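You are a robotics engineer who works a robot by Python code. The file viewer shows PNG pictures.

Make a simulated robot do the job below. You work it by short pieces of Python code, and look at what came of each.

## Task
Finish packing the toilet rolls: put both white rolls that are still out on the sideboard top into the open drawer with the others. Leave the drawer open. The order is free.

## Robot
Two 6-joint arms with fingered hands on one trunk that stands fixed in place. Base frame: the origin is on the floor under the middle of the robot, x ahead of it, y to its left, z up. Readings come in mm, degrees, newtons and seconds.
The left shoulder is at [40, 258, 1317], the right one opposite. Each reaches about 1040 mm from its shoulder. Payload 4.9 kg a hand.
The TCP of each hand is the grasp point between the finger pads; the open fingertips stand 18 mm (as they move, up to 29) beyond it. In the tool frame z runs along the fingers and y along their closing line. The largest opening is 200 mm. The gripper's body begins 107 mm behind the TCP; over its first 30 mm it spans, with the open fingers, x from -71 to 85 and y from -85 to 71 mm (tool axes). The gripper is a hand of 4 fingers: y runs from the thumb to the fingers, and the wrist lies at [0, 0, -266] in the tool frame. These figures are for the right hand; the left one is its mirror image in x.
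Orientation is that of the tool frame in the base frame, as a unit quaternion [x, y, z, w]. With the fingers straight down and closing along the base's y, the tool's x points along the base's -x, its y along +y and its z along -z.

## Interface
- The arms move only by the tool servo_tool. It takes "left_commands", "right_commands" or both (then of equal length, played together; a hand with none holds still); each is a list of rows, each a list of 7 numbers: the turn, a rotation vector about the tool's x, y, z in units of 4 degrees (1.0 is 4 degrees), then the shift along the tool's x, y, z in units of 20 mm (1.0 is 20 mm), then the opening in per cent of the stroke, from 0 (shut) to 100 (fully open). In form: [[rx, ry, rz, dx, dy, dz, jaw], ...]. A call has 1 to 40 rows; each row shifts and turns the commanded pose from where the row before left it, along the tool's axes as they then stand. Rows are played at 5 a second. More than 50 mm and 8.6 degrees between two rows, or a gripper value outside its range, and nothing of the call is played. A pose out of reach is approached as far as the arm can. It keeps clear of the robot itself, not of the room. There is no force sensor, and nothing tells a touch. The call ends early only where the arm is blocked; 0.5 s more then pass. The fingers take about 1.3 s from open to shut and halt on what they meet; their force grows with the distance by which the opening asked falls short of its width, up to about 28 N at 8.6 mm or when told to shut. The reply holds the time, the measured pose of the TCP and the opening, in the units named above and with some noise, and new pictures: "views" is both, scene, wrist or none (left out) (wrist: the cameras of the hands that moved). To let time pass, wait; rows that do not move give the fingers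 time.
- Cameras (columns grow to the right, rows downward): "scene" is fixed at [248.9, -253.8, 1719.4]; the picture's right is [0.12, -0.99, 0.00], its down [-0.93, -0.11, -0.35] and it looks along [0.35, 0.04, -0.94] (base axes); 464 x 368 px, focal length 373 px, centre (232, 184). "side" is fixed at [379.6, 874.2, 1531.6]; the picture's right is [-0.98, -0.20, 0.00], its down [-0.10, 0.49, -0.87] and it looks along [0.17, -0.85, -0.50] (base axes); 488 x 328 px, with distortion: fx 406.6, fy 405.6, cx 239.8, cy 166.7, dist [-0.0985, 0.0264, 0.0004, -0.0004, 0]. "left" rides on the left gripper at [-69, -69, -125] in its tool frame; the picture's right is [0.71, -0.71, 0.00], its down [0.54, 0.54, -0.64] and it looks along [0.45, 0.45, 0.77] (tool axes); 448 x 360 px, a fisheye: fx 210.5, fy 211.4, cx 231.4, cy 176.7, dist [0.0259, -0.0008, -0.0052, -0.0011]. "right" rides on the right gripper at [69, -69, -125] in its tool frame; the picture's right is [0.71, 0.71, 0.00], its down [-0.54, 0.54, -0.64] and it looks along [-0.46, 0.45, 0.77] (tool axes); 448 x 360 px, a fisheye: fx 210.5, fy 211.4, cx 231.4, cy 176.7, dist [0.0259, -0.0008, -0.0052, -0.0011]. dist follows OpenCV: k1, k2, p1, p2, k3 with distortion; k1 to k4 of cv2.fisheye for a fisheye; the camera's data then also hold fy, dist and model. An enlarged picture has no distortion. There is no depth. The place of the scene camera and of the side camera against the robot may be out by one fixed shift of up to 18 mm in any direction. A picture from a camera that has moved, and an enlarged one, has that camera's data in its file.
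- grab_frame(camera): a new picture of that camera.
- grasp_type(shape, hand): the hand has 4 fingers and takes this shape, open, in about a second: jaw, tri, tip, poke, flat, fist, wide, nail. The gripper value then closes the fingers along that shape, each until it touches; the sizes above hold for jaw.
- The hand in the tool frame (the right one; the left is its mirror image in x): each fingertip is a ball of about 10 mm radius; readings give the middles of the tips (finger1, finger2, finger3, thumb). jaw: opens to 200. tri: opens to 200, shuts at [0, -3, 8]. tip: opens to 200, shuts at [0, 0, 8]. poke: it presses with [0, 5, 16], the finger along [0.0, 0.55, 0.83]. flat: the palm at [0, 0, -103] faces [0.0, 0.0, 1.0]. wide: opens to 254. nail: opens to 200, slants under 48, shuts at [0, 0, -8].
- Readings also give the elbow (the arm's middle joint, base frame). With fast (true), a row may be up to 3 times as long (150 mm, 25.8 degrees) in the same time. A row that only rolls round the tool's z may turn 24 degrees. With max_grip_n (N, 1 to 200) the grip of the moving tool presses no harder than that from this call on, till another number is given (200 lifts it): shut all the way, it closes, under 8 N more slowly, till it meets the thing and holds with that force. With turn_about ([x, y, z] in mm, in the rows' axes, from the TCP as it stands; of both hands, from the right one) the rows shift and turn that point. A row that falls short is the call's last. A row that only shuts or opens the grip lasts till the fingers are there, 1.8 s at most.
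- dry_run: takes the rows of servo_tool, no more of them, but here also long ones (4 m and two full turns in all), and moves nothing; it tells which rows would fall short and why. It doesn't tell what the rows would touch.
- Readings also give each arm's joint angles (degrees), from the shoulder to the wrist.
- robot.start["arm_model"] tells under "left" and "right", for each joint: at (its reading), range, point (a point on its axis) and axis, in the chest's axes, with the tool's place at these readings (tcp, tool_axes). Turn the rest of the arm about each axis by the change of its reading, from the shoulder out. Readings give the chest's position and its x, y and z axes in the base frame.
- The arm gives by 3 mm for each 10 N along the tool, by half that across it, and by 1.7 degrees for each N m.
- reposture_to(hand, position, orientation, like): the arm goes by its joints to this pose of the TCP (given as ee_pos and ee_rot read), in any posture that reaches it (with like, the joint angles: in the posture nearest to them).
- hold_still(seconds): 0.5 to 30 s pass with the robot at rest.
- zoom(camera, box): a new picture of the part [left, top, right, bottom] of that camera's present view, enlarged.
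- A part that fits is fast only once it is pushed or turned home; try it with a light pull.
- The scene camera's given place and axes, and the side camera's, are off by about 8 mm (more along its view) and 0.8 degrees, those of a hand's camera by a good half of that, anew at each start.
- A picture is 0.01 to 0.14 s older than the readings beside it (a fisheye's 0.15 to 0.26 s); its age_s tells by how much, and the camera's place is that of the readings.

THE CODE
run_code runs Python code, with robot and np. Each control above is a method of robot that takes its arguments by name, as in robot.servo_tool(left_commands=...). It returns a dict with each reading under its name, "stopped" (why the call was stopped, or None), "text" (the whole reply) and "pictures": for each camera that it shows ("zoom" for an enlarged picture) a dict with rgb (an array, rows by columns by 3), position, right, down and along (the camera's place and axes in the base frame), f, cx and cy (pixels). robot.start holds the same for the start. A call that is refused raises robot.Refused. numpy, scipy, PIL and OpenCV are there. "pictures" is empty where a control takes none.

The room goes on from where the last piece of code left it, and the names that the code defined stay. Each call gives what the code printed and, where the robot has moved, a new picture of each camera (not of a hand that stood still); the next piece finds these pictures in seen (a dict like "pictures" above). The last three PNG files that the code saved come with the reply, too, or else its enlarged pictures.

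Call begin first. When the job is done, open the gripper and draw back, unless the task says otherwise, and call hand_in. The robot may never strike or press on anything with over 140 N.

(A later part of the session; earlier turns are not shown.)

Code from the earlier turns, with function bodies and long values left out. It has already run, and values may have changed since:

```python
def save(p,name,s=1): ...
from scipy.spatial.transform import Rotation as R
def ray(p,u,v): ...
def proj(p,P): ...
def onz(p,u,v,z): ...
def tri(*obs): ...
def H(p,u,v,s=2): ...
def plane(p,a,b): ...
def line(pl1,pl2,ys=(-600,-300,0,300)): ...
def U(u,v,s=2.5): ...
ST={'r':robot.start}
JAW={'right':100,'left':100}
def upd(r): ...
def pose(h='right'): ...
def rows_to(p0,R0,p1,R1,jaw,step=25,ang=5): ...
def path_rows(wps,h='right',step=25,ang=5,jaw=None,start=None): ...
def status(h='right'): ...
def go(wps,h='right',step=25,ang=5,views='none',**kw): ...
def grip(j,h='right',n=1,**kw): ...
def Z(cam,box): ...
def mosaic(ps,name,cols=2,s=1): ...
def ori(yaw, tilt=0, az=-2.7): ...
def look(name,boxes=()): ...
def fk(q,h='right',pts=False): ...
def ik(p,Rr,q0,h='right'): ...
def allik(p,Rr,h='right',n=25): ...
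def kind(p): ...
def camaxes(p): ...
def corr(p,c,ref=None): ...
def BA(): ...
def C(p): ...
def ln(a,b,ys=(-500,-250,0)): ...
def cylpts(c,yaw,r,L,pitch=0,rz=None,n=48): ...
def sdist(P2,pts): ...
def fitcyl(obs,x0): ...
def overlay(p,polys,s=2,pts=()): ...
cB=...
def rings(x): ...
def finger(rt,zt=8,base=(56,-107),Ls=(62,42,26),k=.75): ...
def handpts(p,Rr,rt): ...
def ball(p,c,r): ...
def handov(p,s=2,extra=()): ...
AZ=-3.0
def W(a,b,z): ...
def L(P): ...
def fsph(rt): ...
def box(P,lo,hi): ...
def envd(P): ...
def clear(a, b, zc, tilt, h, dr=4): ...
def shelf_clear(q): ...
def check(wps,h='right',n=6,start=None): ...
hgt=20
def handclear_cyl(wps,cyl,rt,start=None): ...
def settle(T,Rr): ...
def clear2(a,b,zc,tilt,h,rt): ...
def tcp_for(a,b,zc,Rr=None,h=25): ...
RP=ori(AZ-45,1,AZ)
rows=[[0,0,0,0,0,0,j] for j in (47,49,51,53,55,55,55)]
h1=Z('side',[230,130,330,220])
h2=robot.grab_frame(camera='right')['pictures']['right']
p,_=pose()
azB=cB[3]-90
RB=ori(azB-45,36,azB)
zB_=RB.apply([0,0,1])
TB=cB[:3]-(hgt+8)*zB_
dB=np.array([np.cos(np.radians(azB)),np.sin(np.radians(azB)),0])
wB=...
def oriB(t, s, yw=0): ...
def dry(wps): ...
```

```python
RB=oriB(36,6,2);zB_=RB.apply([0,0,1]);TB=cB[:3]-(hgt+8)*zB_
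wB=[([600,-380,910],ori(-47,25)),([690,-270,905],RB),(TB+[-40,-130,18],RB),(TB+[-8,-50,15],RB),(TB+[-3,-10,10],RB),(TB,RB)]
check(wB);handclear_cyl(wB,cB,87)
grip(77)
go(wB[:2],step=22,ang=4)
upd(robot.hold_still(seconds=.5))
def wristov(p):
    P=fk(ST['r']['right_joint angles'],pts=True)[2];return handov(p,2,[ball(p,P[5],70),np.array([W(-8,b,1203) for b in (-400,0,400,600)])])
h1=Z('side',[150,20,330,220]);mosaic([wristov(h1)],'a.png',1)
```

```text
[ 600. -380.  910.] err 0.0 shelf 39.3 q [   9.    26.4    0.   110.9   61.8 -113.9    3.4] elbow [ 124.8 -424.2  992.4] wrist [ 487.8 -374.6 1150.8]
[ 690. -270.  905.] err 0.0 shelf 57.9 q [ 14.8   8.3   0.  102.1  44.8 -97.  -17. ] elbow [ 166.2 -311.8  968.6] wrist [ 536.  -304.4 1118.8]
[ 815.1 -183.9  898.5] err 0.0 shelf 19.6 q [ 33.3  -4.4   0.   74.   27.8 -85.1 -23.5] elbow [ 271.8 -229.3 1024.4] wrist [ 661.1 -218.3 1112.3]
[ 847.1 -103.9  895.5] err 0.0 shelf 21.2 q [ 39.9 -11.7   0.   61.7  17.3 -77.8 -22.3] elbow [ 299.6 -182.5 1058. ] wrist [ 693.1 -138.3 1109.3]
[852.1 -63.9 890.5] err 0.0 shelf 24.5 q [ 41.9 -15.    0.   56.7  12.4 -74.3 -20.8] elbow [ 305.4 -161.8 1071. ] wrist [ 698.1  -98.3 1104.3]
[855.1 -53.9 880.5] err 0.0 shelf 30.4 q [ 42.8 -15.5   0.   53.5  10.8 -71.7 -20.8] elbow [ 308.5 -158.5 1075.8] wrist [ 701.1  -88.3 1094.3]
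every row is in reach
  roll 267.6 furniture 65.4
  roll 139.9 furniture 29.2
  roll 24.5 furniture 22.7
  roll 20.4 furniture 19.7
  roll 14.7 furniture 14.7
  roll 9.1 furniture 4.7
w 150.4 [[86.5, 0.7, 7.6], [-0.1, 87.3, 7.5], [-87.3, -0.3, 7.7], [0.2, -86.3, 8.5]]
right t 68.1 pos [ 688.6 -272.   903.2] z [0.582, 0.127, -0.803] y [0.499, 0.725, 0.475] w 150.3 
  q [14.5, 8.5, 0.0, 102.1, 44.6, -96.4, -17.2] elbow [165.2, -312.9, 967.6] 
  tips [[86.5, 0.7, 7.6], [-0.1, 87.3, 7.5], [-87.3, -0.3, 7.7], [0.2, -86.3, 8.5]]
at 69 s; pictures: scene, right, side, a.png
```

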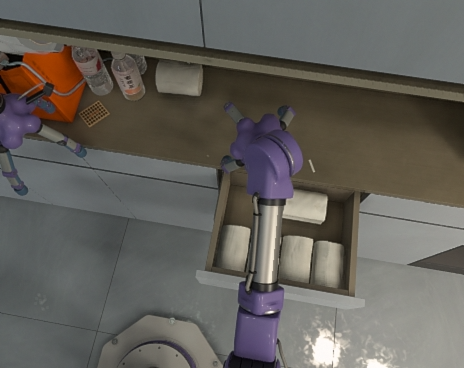

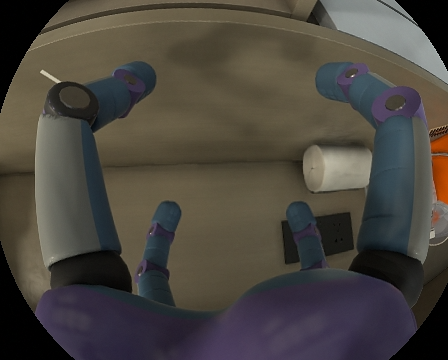

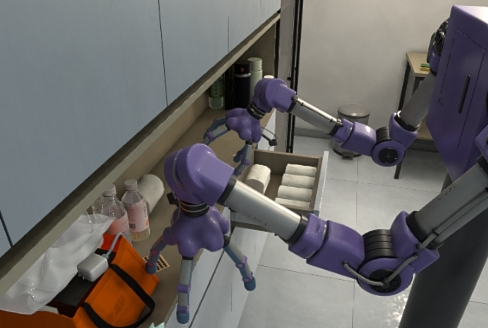

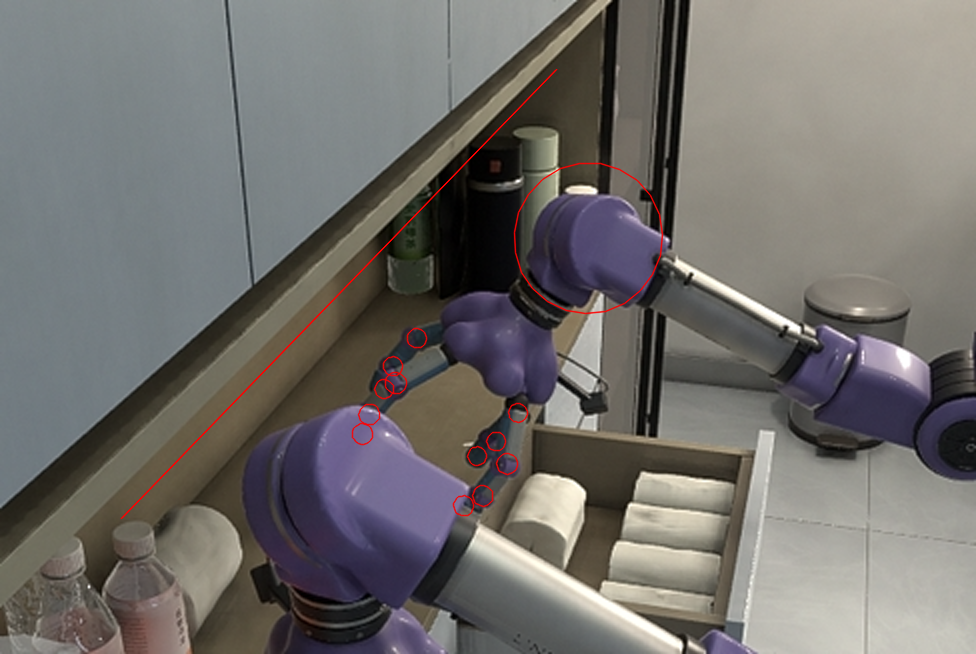

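```python
RB=oriB(33,5,1);zB_=RB.apply([0,0,1]);TB=cB[:3]-(hgt+8)*zB_
wB=[(TB+[-100,-190,18],oriB(36,5,1)),(TB+[-30,-110,16],RB),(TB+[-8,-50,14],RB),(TB+[-3,-10,10],RB),(TB,RB)]
check(wB);handclear_cyl(wB,cB,87)
go(wB[:2],step=16,ang=4)
upd(robot.hold_still(seconds=.5))
hB=Z('right',[230,80,400,240]);h1=Z('side',[100,50,280,250])
mosaic([wristov(h1)],'a.png',1);mosaic([overlay(hB,rings(cB),2)],'b.png',1)
```

```text
[ 756.2 -243.1  899.4] err 0.0 shelf 25.3 q [ 24.    1.7   0.   88.8  35.  -91.9 -20.3] elbow [ 221.6 -269.1  989.8] wrist [ 601.2 -270.2 1113.5]
[ 826.2 -163.1  897.4] err 0.0 shelf 13.6 q [ 37.5  -7.1   0.   68.   23.8 -86.3 -20.1] elbow [ 291.4 -212.1 1043.3] wrist [ 682.6 -189.9 1119.4]
[ 848.2 -103.1  895.4] err 0.0 shelf 14.0 q [ 42.6 -12.1   0.   58.2  16.3 -80.5 -18.7] elbow [ 311.3 -179.8 1071. ] wrist [ 704.6 -129.9 1117.4]
[853.2 -63.1 891.4] err 0.0 shelf 16.3 q [ 45.  -15.2   0.   52.8  11.7 -77.1 -17.1] elbow [ 317.6 -160.1 1085.6] wrist [ 709.6  -89.9 1113.4]
[856.2 -53.1 881.4] err 0.0 shelf 21.3 q [ 46.  -15.7   0.   49.4  10.  -74.3 -17. ] elbow [ 321.1 -156.9 1091.2] wrist [ 712.6  -79.9 1103.4]
every row is in reach
  roll 81.7 furniture 24.4
  roll 17.1 furniture 24.4
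  roll 17.1 furniture 22.7
  roll 15.3 furniture 18.7
  roll 9.7 furniture 8.7
right t 71.5 pos [ 829.2 -160.   897.2] z [0.54, 0.097, -0.836] y [0.541, 0.721, 0.433] w 150.3 
  q [38.0, -7.2, 0.0, 67.4, 23.4, -86.1, -20.3] elbow [295.0, -211.1, 1043.7] 
  tips [[86.5, 0.7, 7.6], [-0.1, 87.3, 7.5], [-87.3, -0.3, 7.7], [0.2, -86.3, 8.5]]
at 72 s; pictures: scene, right, side, a.png, b.png
```

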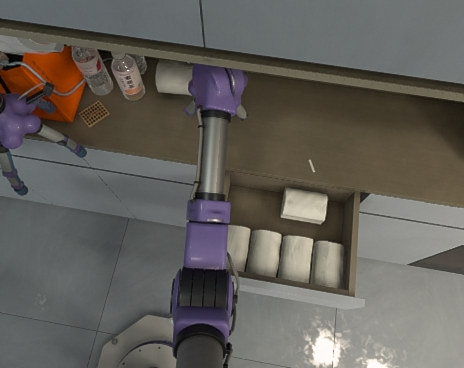

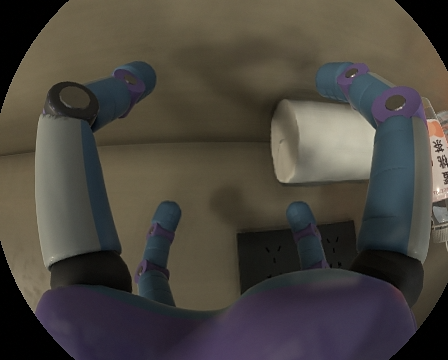

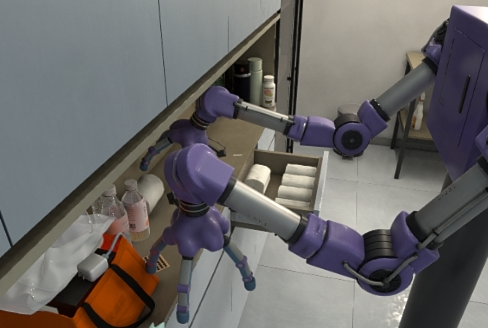

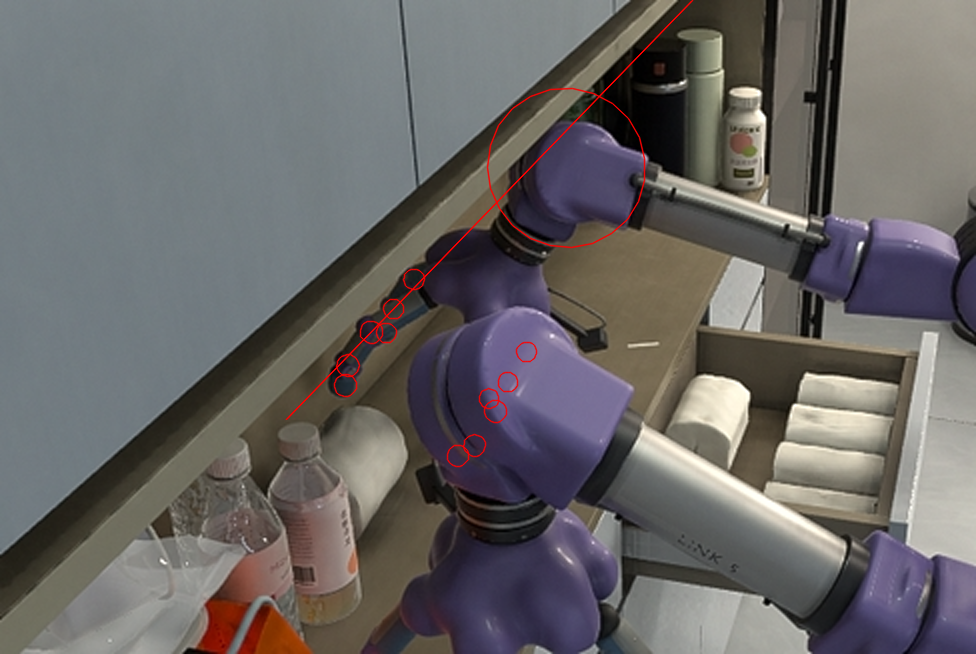

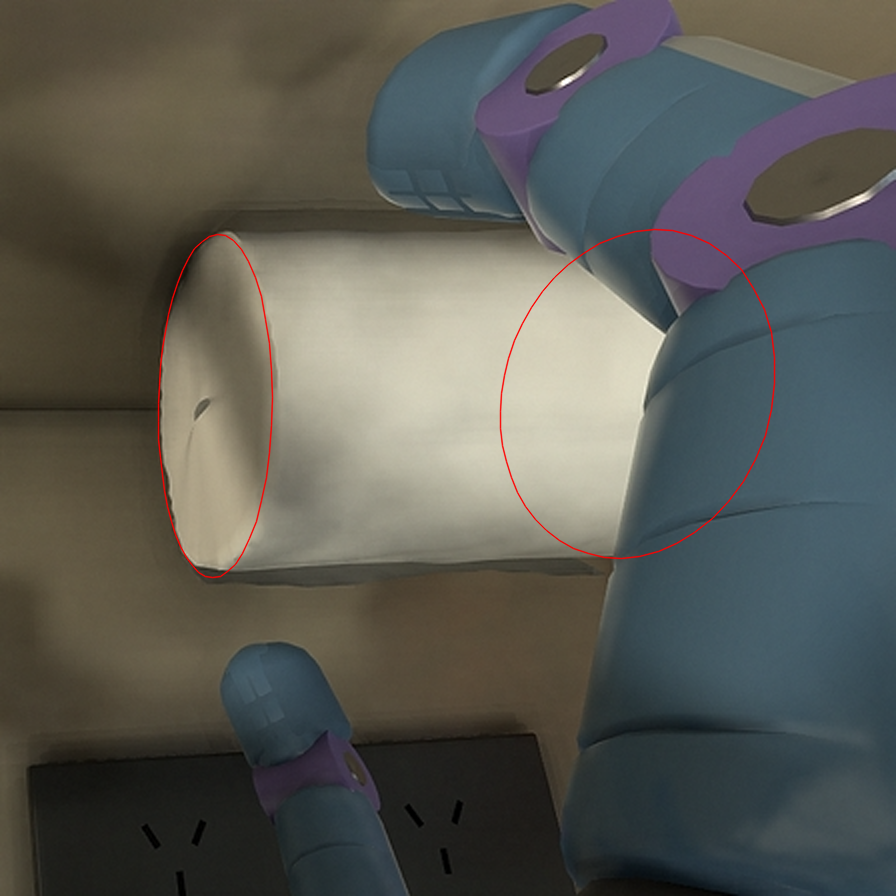

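```python
go(wB[2:],step=9,ang=3)
settle(TB,RB)
h1=Z('side',[100,110,220,240]);h2=robot.grab_frame(camera='right')['pictures']['right'];h3=Z('scene',[110,30,240,130])
mosaic([handov(h1,2,rings(cB))],'a.png',1);mosaic([overlay(h2,rings(cB),2)],'b.png',1);save(h3,'c.png',2)
```

```text
right t 75.1 pos [855.1 -55.3 882.2] z [0.538, 0.099, -0.837] y [0.545, 0.717, 0.434] w 150.3 
  q [45.9, -15.6, 0.0, 49.8, 10.4, -74.8, -16.9] elbow [321.4, -156.8, 1086.2] 
  tips [[86.5, 0.7, 7.6], [-0.1, 87.3, 7.5], [-87.3, -0.3, 7.7], [0.2, -86.3, 8.5]]
right t 76.3 pos [856.1 -54.8 880.7] z [0.538, 0.1, -0.837] y [0.545, 0.716, 0.436] w 150.3 
  q [46.1, -15.6, 0.0, 49.3, 10.2, -74.4, -16.9] elbow [320.3, -155.0, 1089.3] 
  tips [[86.5, 0.7, 7.6], [-0.1, 87.3, 7.5], [-87.3, -0.3, 7.7], [0.2, -86.3, 8.5]]
err [-0.1 -1.6 -1. ]
at 77 s; pictures: scene, right, side, a.png, b.png, c.png
```

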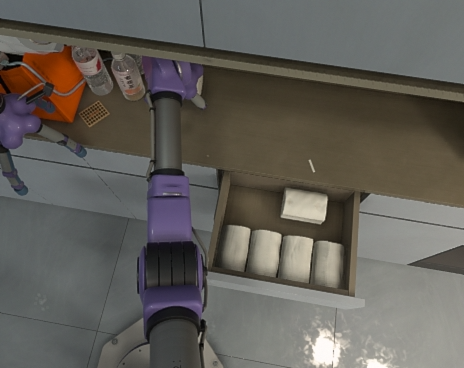

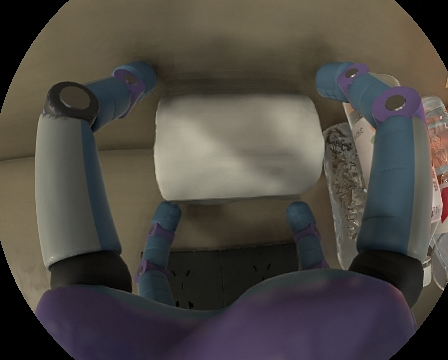

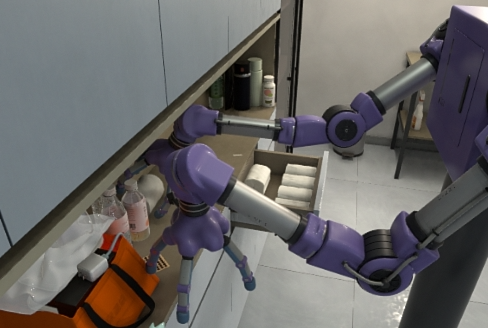

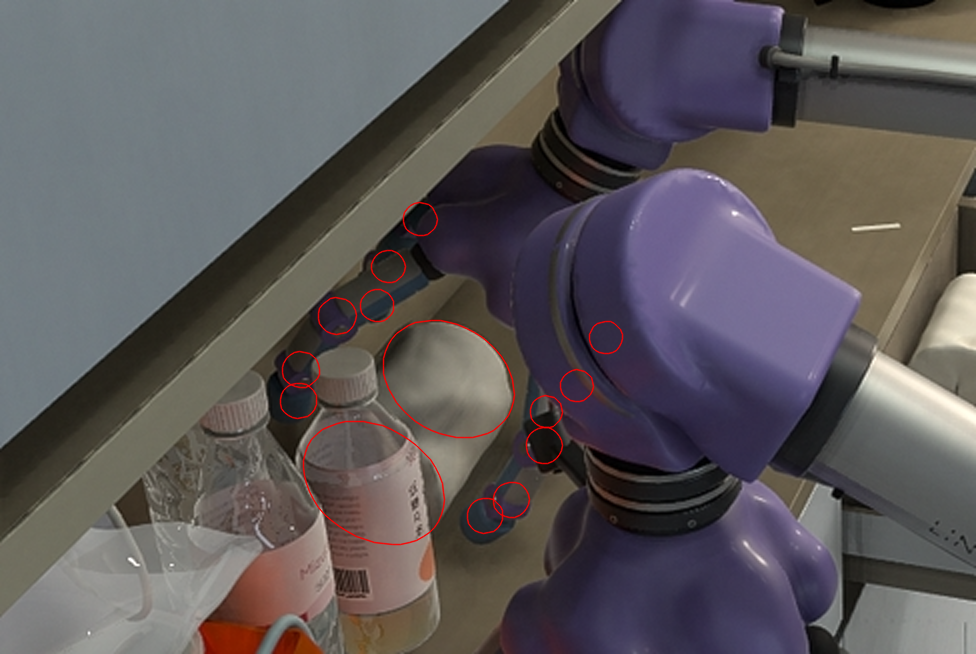

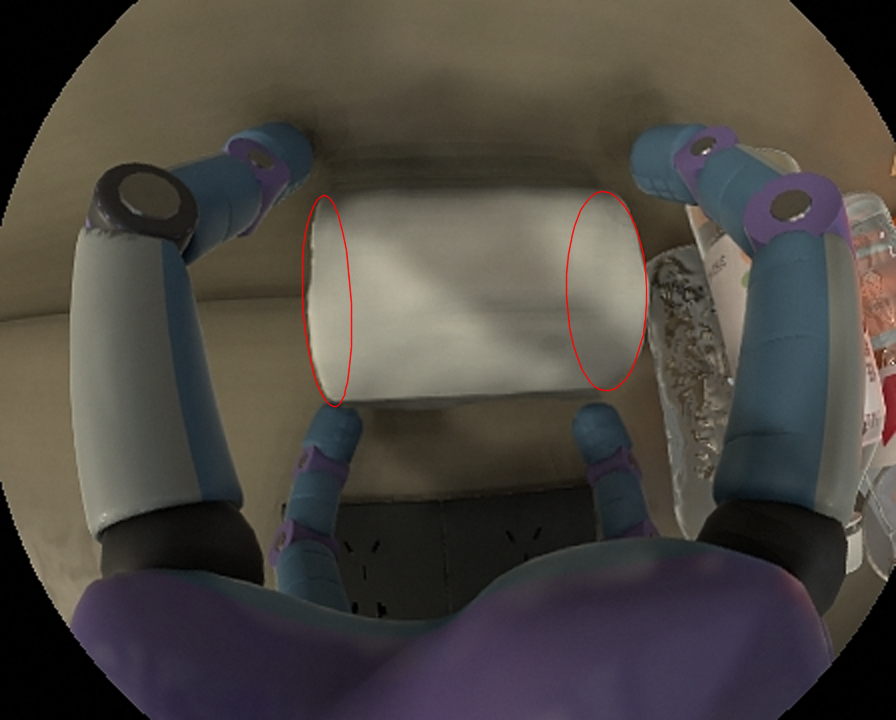

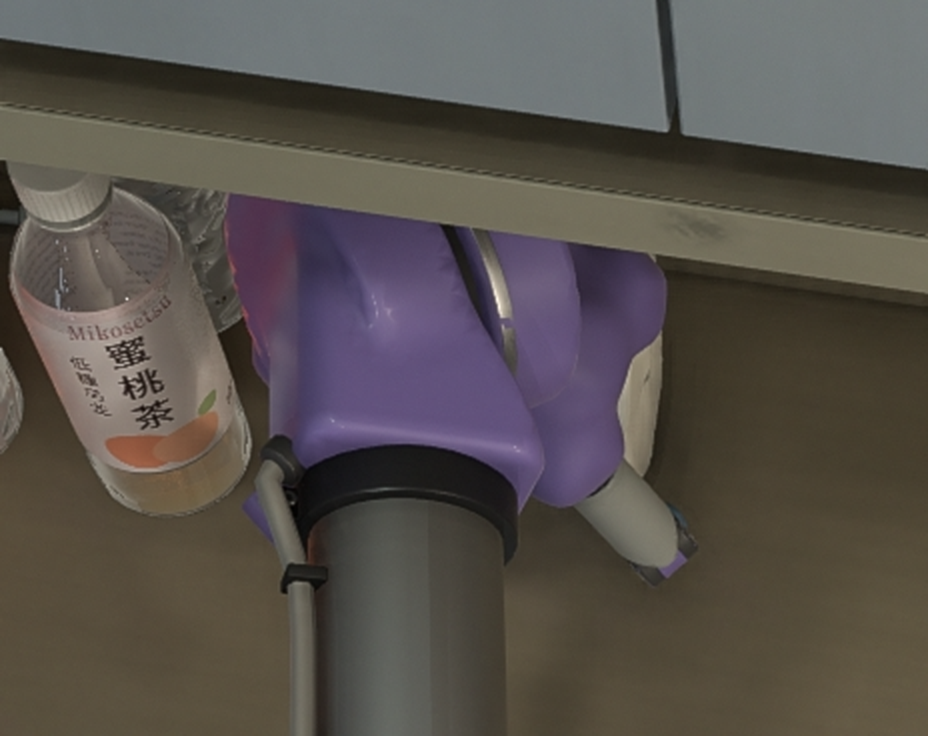

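```python
p,_=pose();TB2=p+[1,2.5,0.5]
go([(TB2,RB)])
rows=[[0,0,0,0,0,0,j] for j in (72,67,63,60,57,54,51,48,45,45)]
r=upd(robot.servo_tool(right_commands=rows,max_grip_n=12));JAW['right']=45
upd(robot.hold_still(seconds=.5));status()
h2=robot.grab_frame(camera='right')['pictures']['right'];save(h2,'a.png',2)
if 70<ST['r']['right_grip_width']<110:
    go([(TB2+[-2,-4,10],RB),(TB2+[-8,-22,20],RB)],step=5)
    upd(robot.hold_still(seconds=1.0));status()
h2=robot.grab_frame(camera='right')['pictures']['right'];save(h2,'b.png',2)
h1=Z('side',[100,110,220,240]);save(h1,'c.png',2)
```

```text
right t 77.4 pos [857.  -52.6 882.3] z [0.54, 0.1, -0.836] y [0.543, 0.717, 0.436] w 150.3 
  q [46.5, -15.7, 0.0, 48.7, 10.0, -74.1, -16.8] elbow [325.0, -156.0, 1093.6] 
  tips [[86.5, 0.7, 7.6], [-0.1, 87.3, 7.5], [-87.3, -0.3, 7.7], [0.2, -86.3, 8.5]]
right t 82.2 pos [856.1 -53.3 882.2] z [0.54, 0.1, -0.836] y [0.543, 0.717, 0.436] w 87.8 
  q [46.4, -15.7, 0.0, 48.9, 10.0, -74.2, -16.8] elbow [325.0, -156.0, 1093.6] 
  tips [[51.9, -0.5, 8.3], [-1.3, 53.2, 7.3], [-51.7, 1.7, 8.2], [-0.6, -55.4, 8.4]]
right t 84.5 pos [851.  -72.1 900.1] z [0.538, 0.101, -0.837] y [0.544, 0.717, 0.436] w 87.2 
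  q [44.4, -14.6, 0.0, 55.3, 13.3, -79.5, -17.0] elbow [316.4, -164.1, 1082.7] 
  tips [[53.4, 0.1, 7.7], [-1.3, 53.2, 7.3], [-52.5, 2.6, 8.9], [0.9, -56.4, 9.4]]
right t 85.6 pos [850.  -72.4 901.3] z [0.538, 0.101, -0.837] y [0.544, 0.717, 0.436] w 87.2 
  q [44.2, -14.7, 0.0, 55.6, 13.4, -79.7, -16.9] elbow [315.5, -161.1, 1081.8] 
  tips [[53.4, 0.1, 7.7], [-1.3, 53.2, 7.3], [-52.5, 2.6, 8.9], [0.9, -56.4, 9.4]]
at 86 s; pictures: scene, right, side, a.png, b.png, c.png
```

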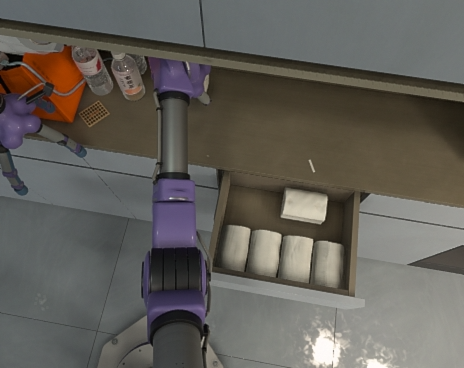

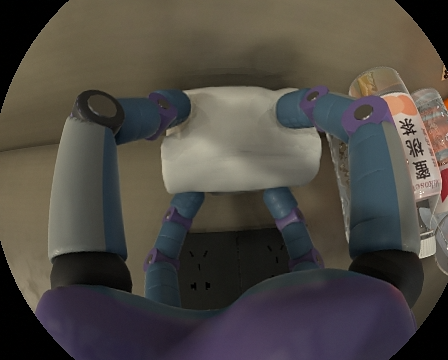

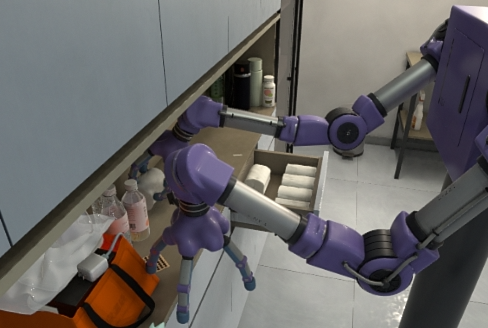

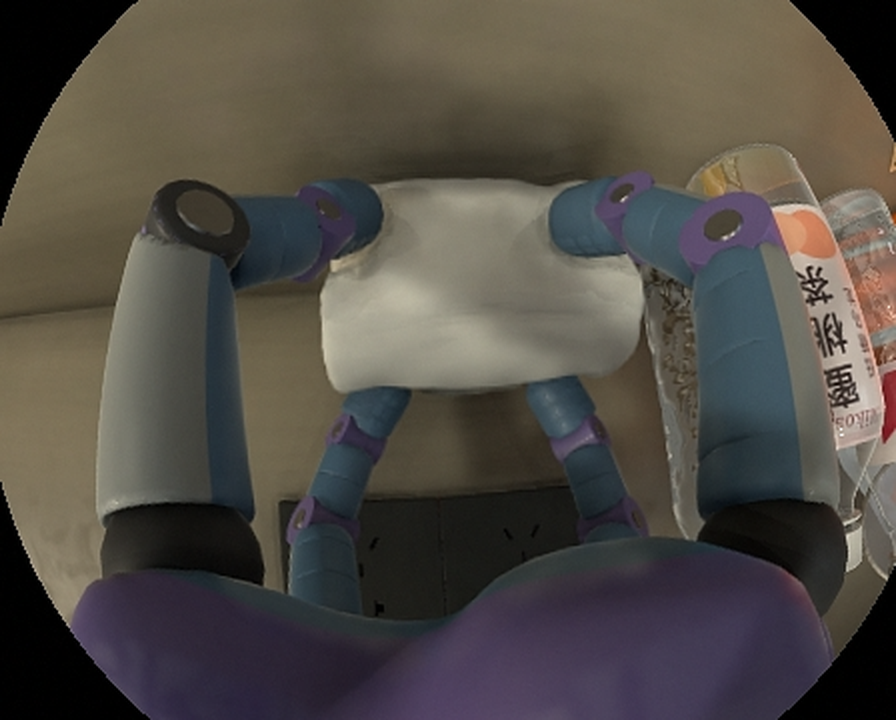

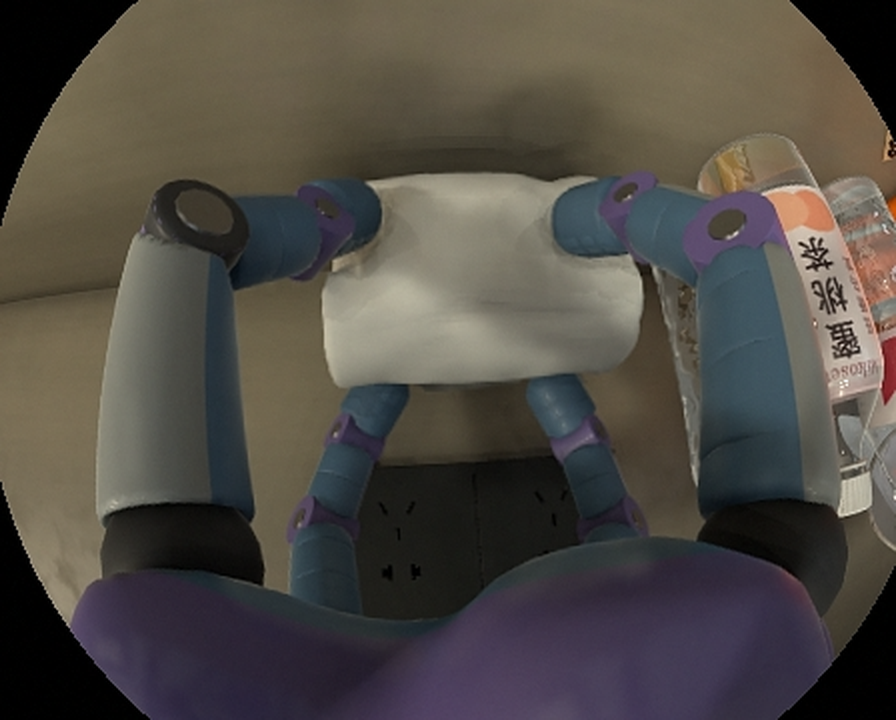

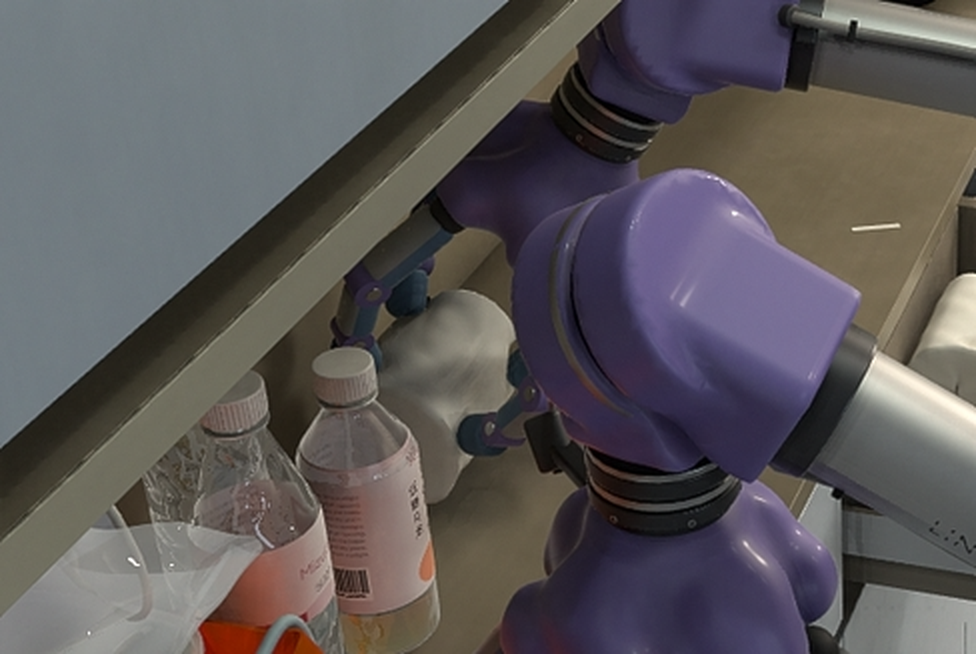

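```python
w=[(TB2+[-30,-110,20],RB),(TB2+[-100,-200,22],oriB(35,4,1)),([700,-305,906],ori(-47,30))]
check(w)
go(w,step=12,ang=2.5)
upd(robot.hold_still(seconds=.5));status()
h2=robot.grab_frame(camera='right')['pictures']['right'];save(h2,'a.png',2)
h3=Z('scene',[215,160,365,290]);save(h3,'b.png',2)
h1=Z('side',[170,90,330,240]);save(h1,'c.png',2)
```

```text
[ 827.1 -162.2  900.9] err 0.0 shelf 9.5 q [ 37.8  -7.2   0.   68.1  23.8 -86.7 -19.9] elbow [ 292.7 -211.5 1044.7] wrist [ 683.5 -189.  1122.9]
[ 757.1 -252.2  902.9] err 0.0 shelf 10.6 q [ 25.    2.3   0.   88.3  35.3 -93.7 -19.2] elbow [ 227.1 -272.9  993. ] wrist [ 605.6 -274.5 1120. ]
[ 700. -305.  906.] err 0.0 shelf 17.3 q [  20.3    6.6    0.    97.3   38.8 -106.1   -8.8] elbow [ 199.4 -300.8  981. ] wrist [ 567.3 -298.7 1136.1]
every row is in reach
right t 94.7 pos [ 701.4 -306.5  906.3] z [0.498, -0.021, -0.867] y [0.634, 0.691, 0.348] w 87.1 
  q [20.7, 6.7, 0.0, 97.0, 39.1, -106.3, -9.1] elbow [199.9, -298.6, 983.1] 
  tips [[53.4, 0.1, 7.7], [-1.5, 51.5, 8.8], [-53.1, 1.4, 8.3], [0.9, -56.4, 9.4]]
right t 95.3 pos [ 701.7 -306.1  906.3] z [0.497, -0.023, -0.867] y [0.636, 0.69, 0.346] w 87.1 
  q [20.8, 6.6, 0.0, 96.9, 39.0, -106.4, -9.0] elbow [202.2, -300.9, 984.3] 
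  tips [[53.4, 0.1, 7.7], [-1.5, 51.5, 8.8], [-53.1, 1.4, 8.3], [0.9, -56.4, 9.4]]
at 95 s; pictures: scene, right, side, a.png, b.png, c.png
```

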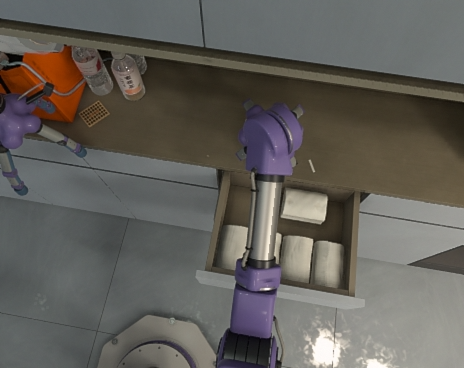

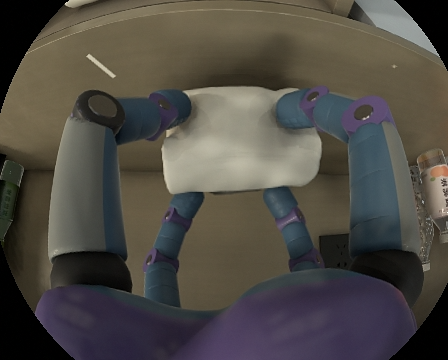

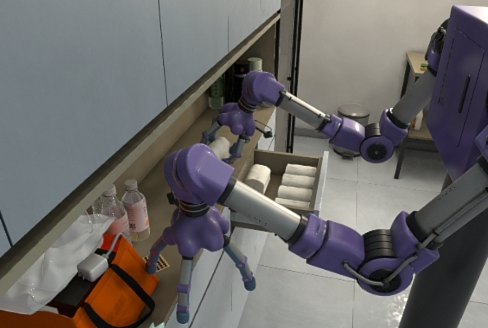

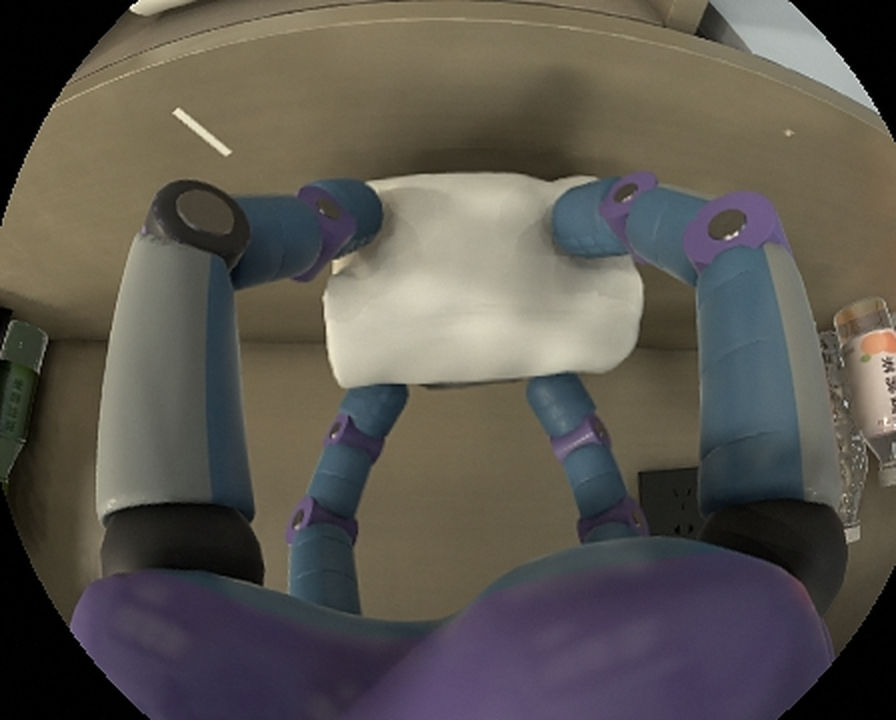

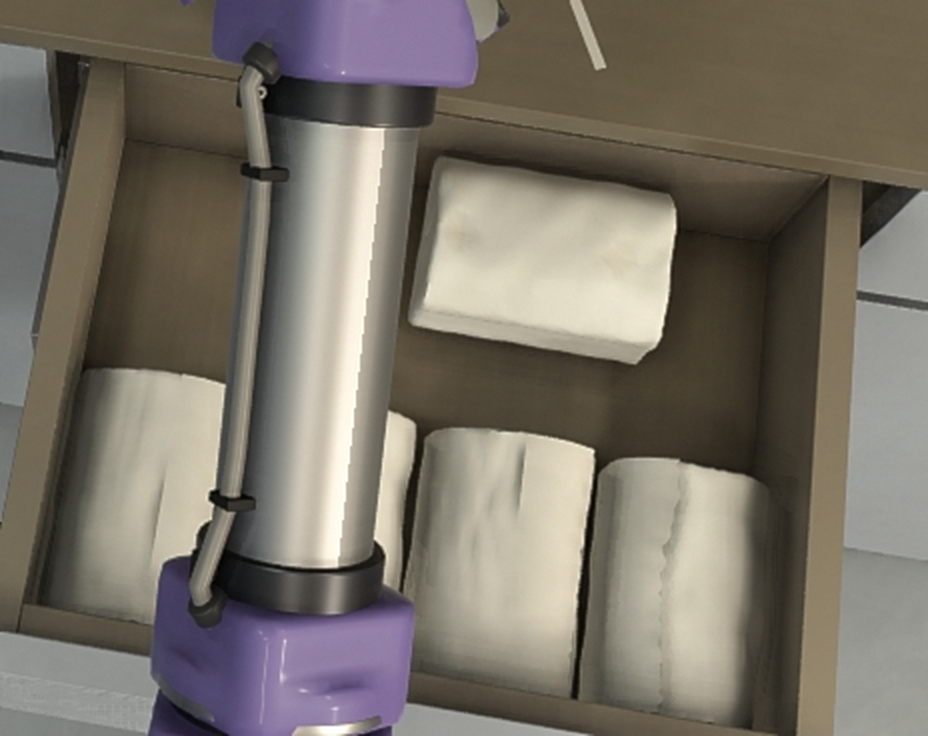

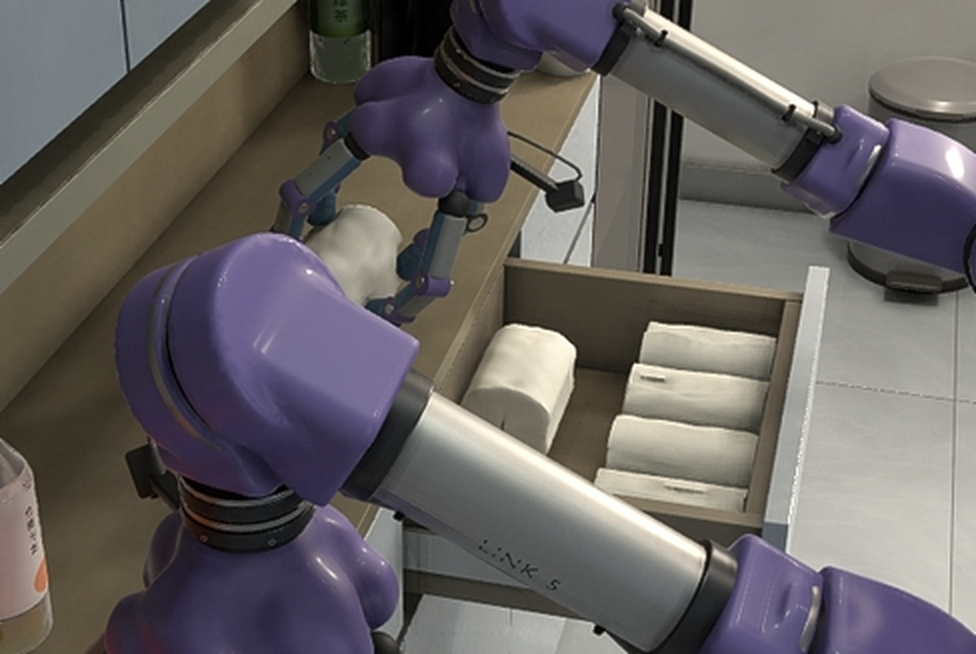

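```python
for u,v,z in [(440,158,745),(410,320,715),(673,197,745),(637,363,705),(425,240,758)]: print(L(onz(C(h3),*U(u,v,2),z)))
_envd=envd
def envd(P):
    o=_envd(P);dr=np.hypot(P[:,0]+50,P[:,2]-719)-42;da=np.abs(P[:,1]+211)-57
    o['A']=np.hypot(np.maximum(dr,0),np.maximum(da,0))+np.minimum(np.maximum(dr,da),0);return o
for drop in (8,12,16,20):
    for b in (-85,-92,-98):
        best=max(((min(clear2(a,b,720+drop,t,25,64).values()),a,t) for a in range(-95,-65,2) for t in range(-4,12,2)))
        print(drop,b,best,clear2(best[1],b,720+drop,best[2],25,53))
RP=ori(AZ-45,3,AZ)
w=[([610,-308,908],ori(AZ-45,22,AZ)),([555,-305,895],ori(AZ-45,10,AZ)),(tcp_for(-84,-92,835),RP),(tcp_for(-82,-92,733),RP)]
check(w);handclear_cyl(w,cB,53)
```

```text
[  -9.8 -157.2  745. ]
[ -84.8 -155.2  715. ]
[ -11.  -271.3  745. ]
[ -85.  -268.9  705. ]
[ -57.4 -153.7  758. ]
8 -85 (-2.2, -69, 8) {'back': 12.0, 'top': 1.2, 'side': 17.7, 'nb': 2.6, 'A': 14.8}
8 -92 (-3.1, -69, 8) {'back': 12.0, 'top': 1.2, 'side': 24.4, 'nb': 2.4, 'A': 9.0}
8 -98 (-3.1, -71, 6) {'back': 12.3, 'top': -0.1, 'side': 30.8, 'nb': 2.5, 'A': 3.3}
12 -85 (-1.1, -73, 6) {'back': 14.4, 'top': 2.5, 'side': 18.9, 'nb': 3.0, 'A': 15.6}
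12 -92 (-1.4, -73, 6) {'back': 14.4, 'top': 2.5, 'side': 25.7, 'nb': 2.7, 'A': 10.0}
12 -98 (-1.5, -73, 6) {'back': 14.4, 'top': 2.5, 'side': 31.6, 'nb': 2.9, 'A': 4.9}
16 -85 (0.1, -69, 10) {'back': 15.4, 'top': 4.8, 'side': 18.8, 'nb': 4.2, 'A': 19.5}
16 -92 (0.1, -77, 4) {'back': 17.0, 'top': 3.9, 'side': 27.1, 'nb': 4.9, 'A': 10.9}
16 -98 (0.1, -77, 4) {'back': 17.0, 'top': 3.9, 'side': 33.0, 'nb': 5.3, 'A': 6.1}
20 -85 (1.9, -73, 8) {'back': 18.4, 'top': 6.2, 'side': 20.2, 'nb': 6.4, 'A': 20.5}
20 -92 (1.7, -73, 8) {'back': 18.4, 'top': 6.2, 'side': 27.1, 'nb': 6.3, 'A': 14.8}
20 -98 (1.7, -73, 8) {'back': 18.4, 'top': 6.2, 'side': 33.0, 'nb': 6.5, 'A': 10.1}
[ 610. -308.  908.] err 0.0 shelf 26.4 q [  13.6    9.4    0.   109.3   52.6 -125.6    4.9] elbow [ 158.4 -319.3  967.2] wrist [ 510.6 -302.7 1154.3]
[ 555. -305.  895.] err 0.0 shelf 61.1 q [  13.5    9.5    0.   109.7   70.6 -148.8   22. ] elbow [ 158.  -319.7  967.1] wrist [ 508.9 -302.5 1156.7]
[ 554.6 -303.4  868. ] err 0.0 shelf 45.2 q [  16.4    8.     0.   102.2   74.7 -155.2   26.1] elbow [ 175.6 -309.9  971.9] wrist [ 540.7 -302.6 1133.3]
[ 556.6 -303.5  766. ] err 0.0 shelf 55.9 q [  12.1    6.6    0.    92.7   51.7 -127.2    3.5] elbow [ 149.6 -301.2  961.6] wrist [ 542.7 -302.7 1031.3]
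every row is in reach
  roll 173.0 furniture 52.4
  roll 228.5 furniture 74.5
  roll 250.4 furniture 49.1
  roll 242.8 furniture 0.4
at 95 s; pictures: scene, side
```

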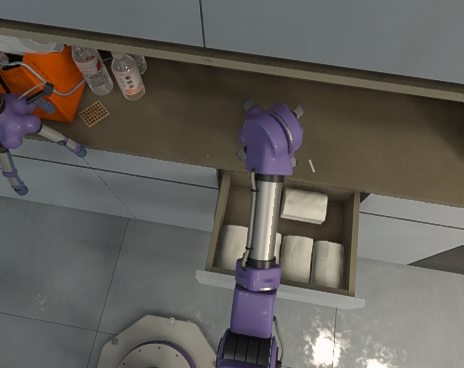

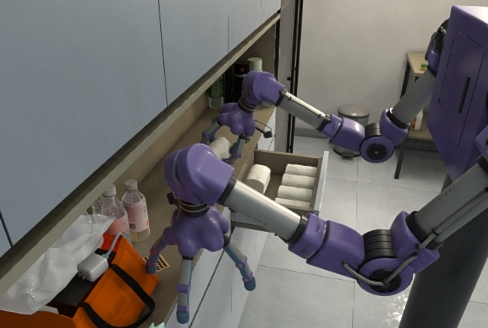

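```python
RP=ori(AZ-45,5,AZ)
print(clear2(-78,-92,734,5,25,53),clear2(-78,-92,734,5,25,64))
w=[([610,-308,908],ori(AZ-45,22,AZ)),([555,-305,895],ori(AZ-45,10,AZ)),(tcp_for(-82,-92,830),RP)]
go(w,step=12,ang=2.5)
upd(robot.hold_still(seconds=.5))
go([(tcp_for(-79,-92,790),RP),(tcp_for(-78,-92,760),RP)],step=8)
settle(tcp_for(-78,-92,760),RP)
h1=Z('side',[220,140,330,240]);h2=robot.grab_frame(camera='right')['pictures']['right']
save(h1,'a.png',2);save(h2,'b.png',2)
h3=Z('scene',[200,150,340,280]);save(h3,'c.png',2)
```

```text
{'back': 18.6, 'top': 6.1, 'side': 26.4, 'nb': 1.7, 'A': 10.0} {'back': 12.9, 'top': 2.4, 'side': 21.2, 'nb': -2.9, 'A': 5.6}
right t 98.9 pos [ 553.1 -303.1  860.8] z [0.089, -0.007, -0.996] y [0.742, 0.668, 0.062] w 87.2 
  q [14.5, 8.1, 0.0, 103.7, 69.0, -148.7, 20.8] elbow [164.4, -312.6, 967.3] 
  tips [[53.4, 0.1, 7.7], [-1.5, 51.5, 8.8], [-53.1, 1.4, 8.3], [-0.1, -55.0, 9.3]]
right t 101.8 pos [ 563.6 -304.2  794.5] z [0.089, -0.007, -0.996] y [0.742, 0.668, 0.062] w 87.1 
  q [12.5, 7.0, 0.0, 96.3, 54.0, -130.4, 6.1] elbow [153.2, -307.5, 964.2] 
  tips [[53.4, 0.1, 7.7], [-1.5, 51.5, 8.8], [-54.1, 1.0, 7.9], [-0.1, -55.0, 9.3]]
right t 103.0 pos [ 558.8 -303.8  793.1] z [0.089, -0.002, -0.996] y [0.738, 0.671, 0.064] w 87.1 
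  q [11.8, 7.2, 0.0, 96.9, 54.3, -130.2, 5.8] elbow [147.2, -301.5, 961.9] 
  tips [[51.6, 0.2, 7.0], [-1.5, 51.5, 8.8], [-54.1, 1.0, 7.9], [-0.1, -55.0, 9.3]]
err [-0.2  0.   0.4]
at 104 s; pictures: scene, right, side, a.png, b.png, c.png
```

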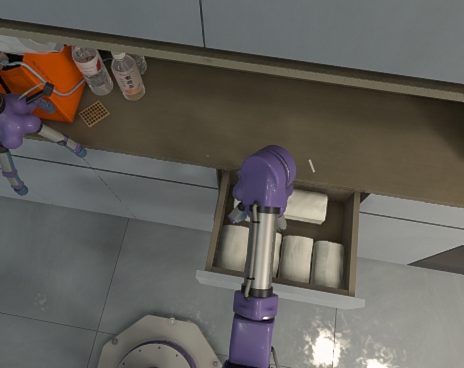

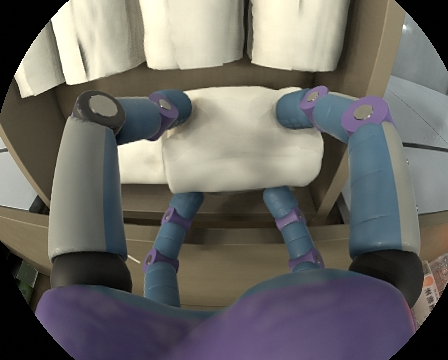

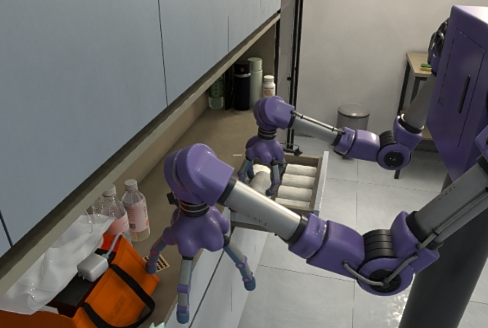

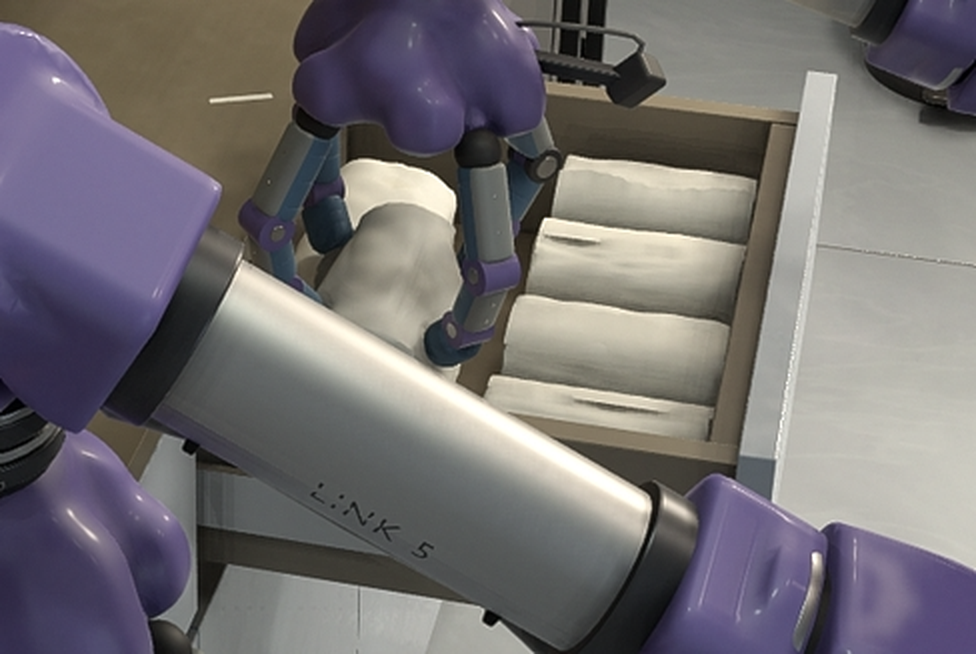

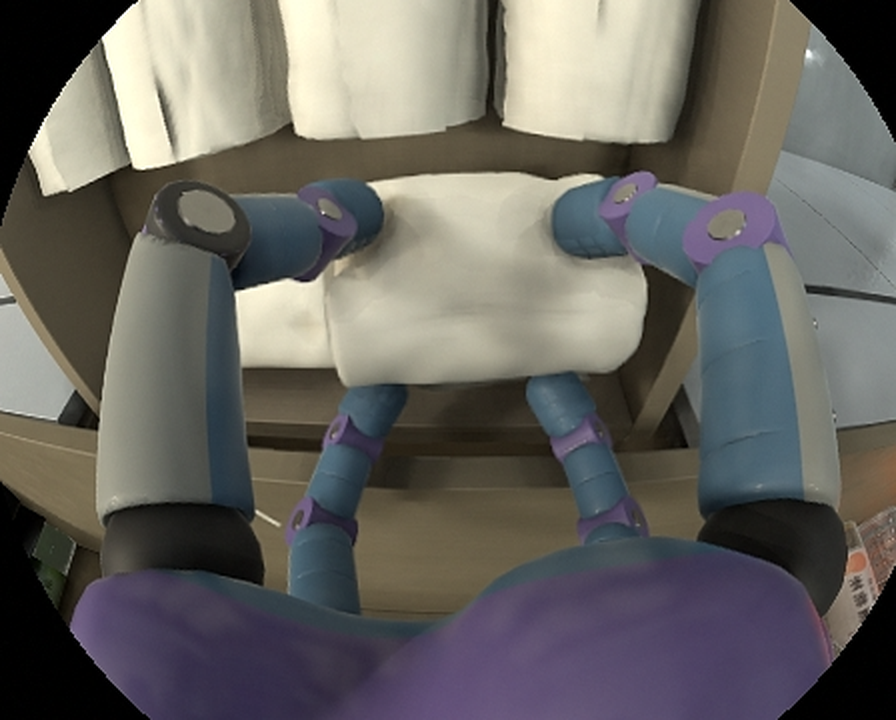

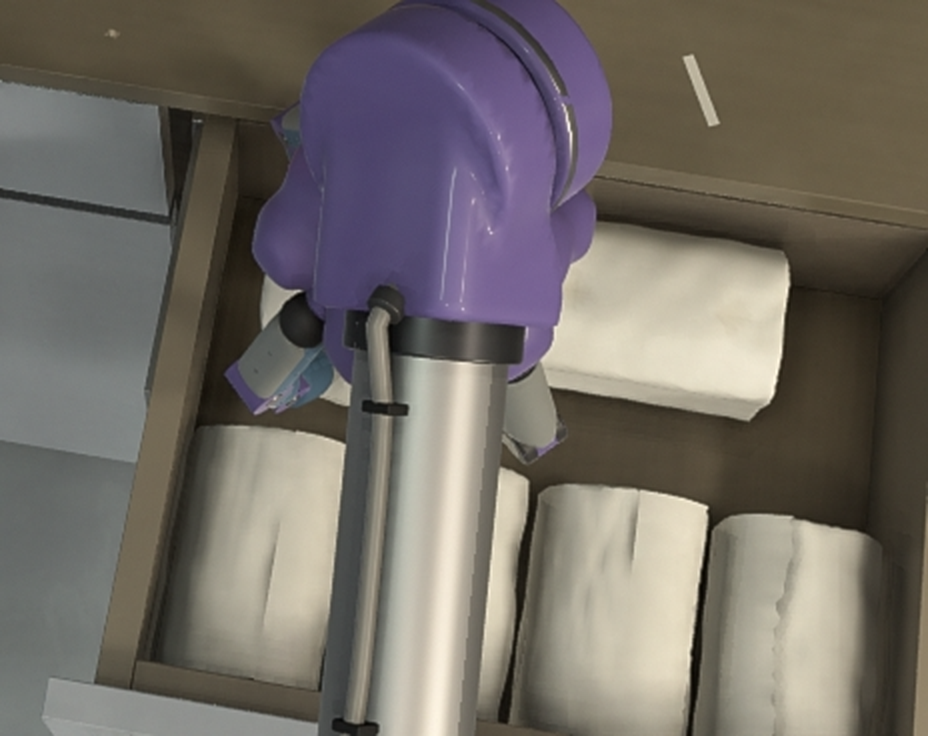

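```python
go([(tcp_for(-78,-91,733),RP)],step=4)
upd(robot.hold_still(seconds=.5));print(pose()[0]-tcp_for(-78,-91,733))
h2=robot.grab_frame(camera='right')['pictures']['right'];save(h2,'a.png',2)
rows=[[0,0,0,0,0,0,j] for j in (47,49,51,53,55,55,55)]
r=upd(robot.servo_tool(right_commands=rows));JAW['right']=55
upd(robot.hold_still(seconds=.8));status()
h1=Z('side',[220,140,330,240]);h2=robot.grab_frame(camera='right')['pictures']['right']
save(h1,'b.png',2);save(h2,'c.png',2)
```

```text
right t 105.5 pos [ 558.  -301.6  764.2] z [0.086, -0.012, -0.996] y [0.744, 0.665, 0.056] w 87.1 
  q [10.8, 6.3, 0.0, 94.1, 49.1, -124.2, 2.0] elbow [141.4, -298.7, 960.8] 
  tips [[51.6, 0.2, 7.0], [-1.5, 51.5, 8.8], [-54.1, 1.0, 7.9], [-0.1, -55.0, 9.3]]
[-1.3 -0.4 -2.4]
right t 110.2 pos [ 558.2 -303.2  763.6] z [0.088, -0.013, -0.996] y [0.743, 0.667, 0.057] w 109.7 
  q [10.7, 6.3, 0.0, 94.2, 49.0, -124.1, 2.0] elbow [138.1, -299.8, 957.6] 
  tips [[63.8, 0.5, 8.2], [0.0, 65.3, 7.6], [-63.9, 0.6, 8.3], [0.2, -64.6, 8.8]]
at 111 s; pictures: scene, right, side, a.png, b.png, c.png
```

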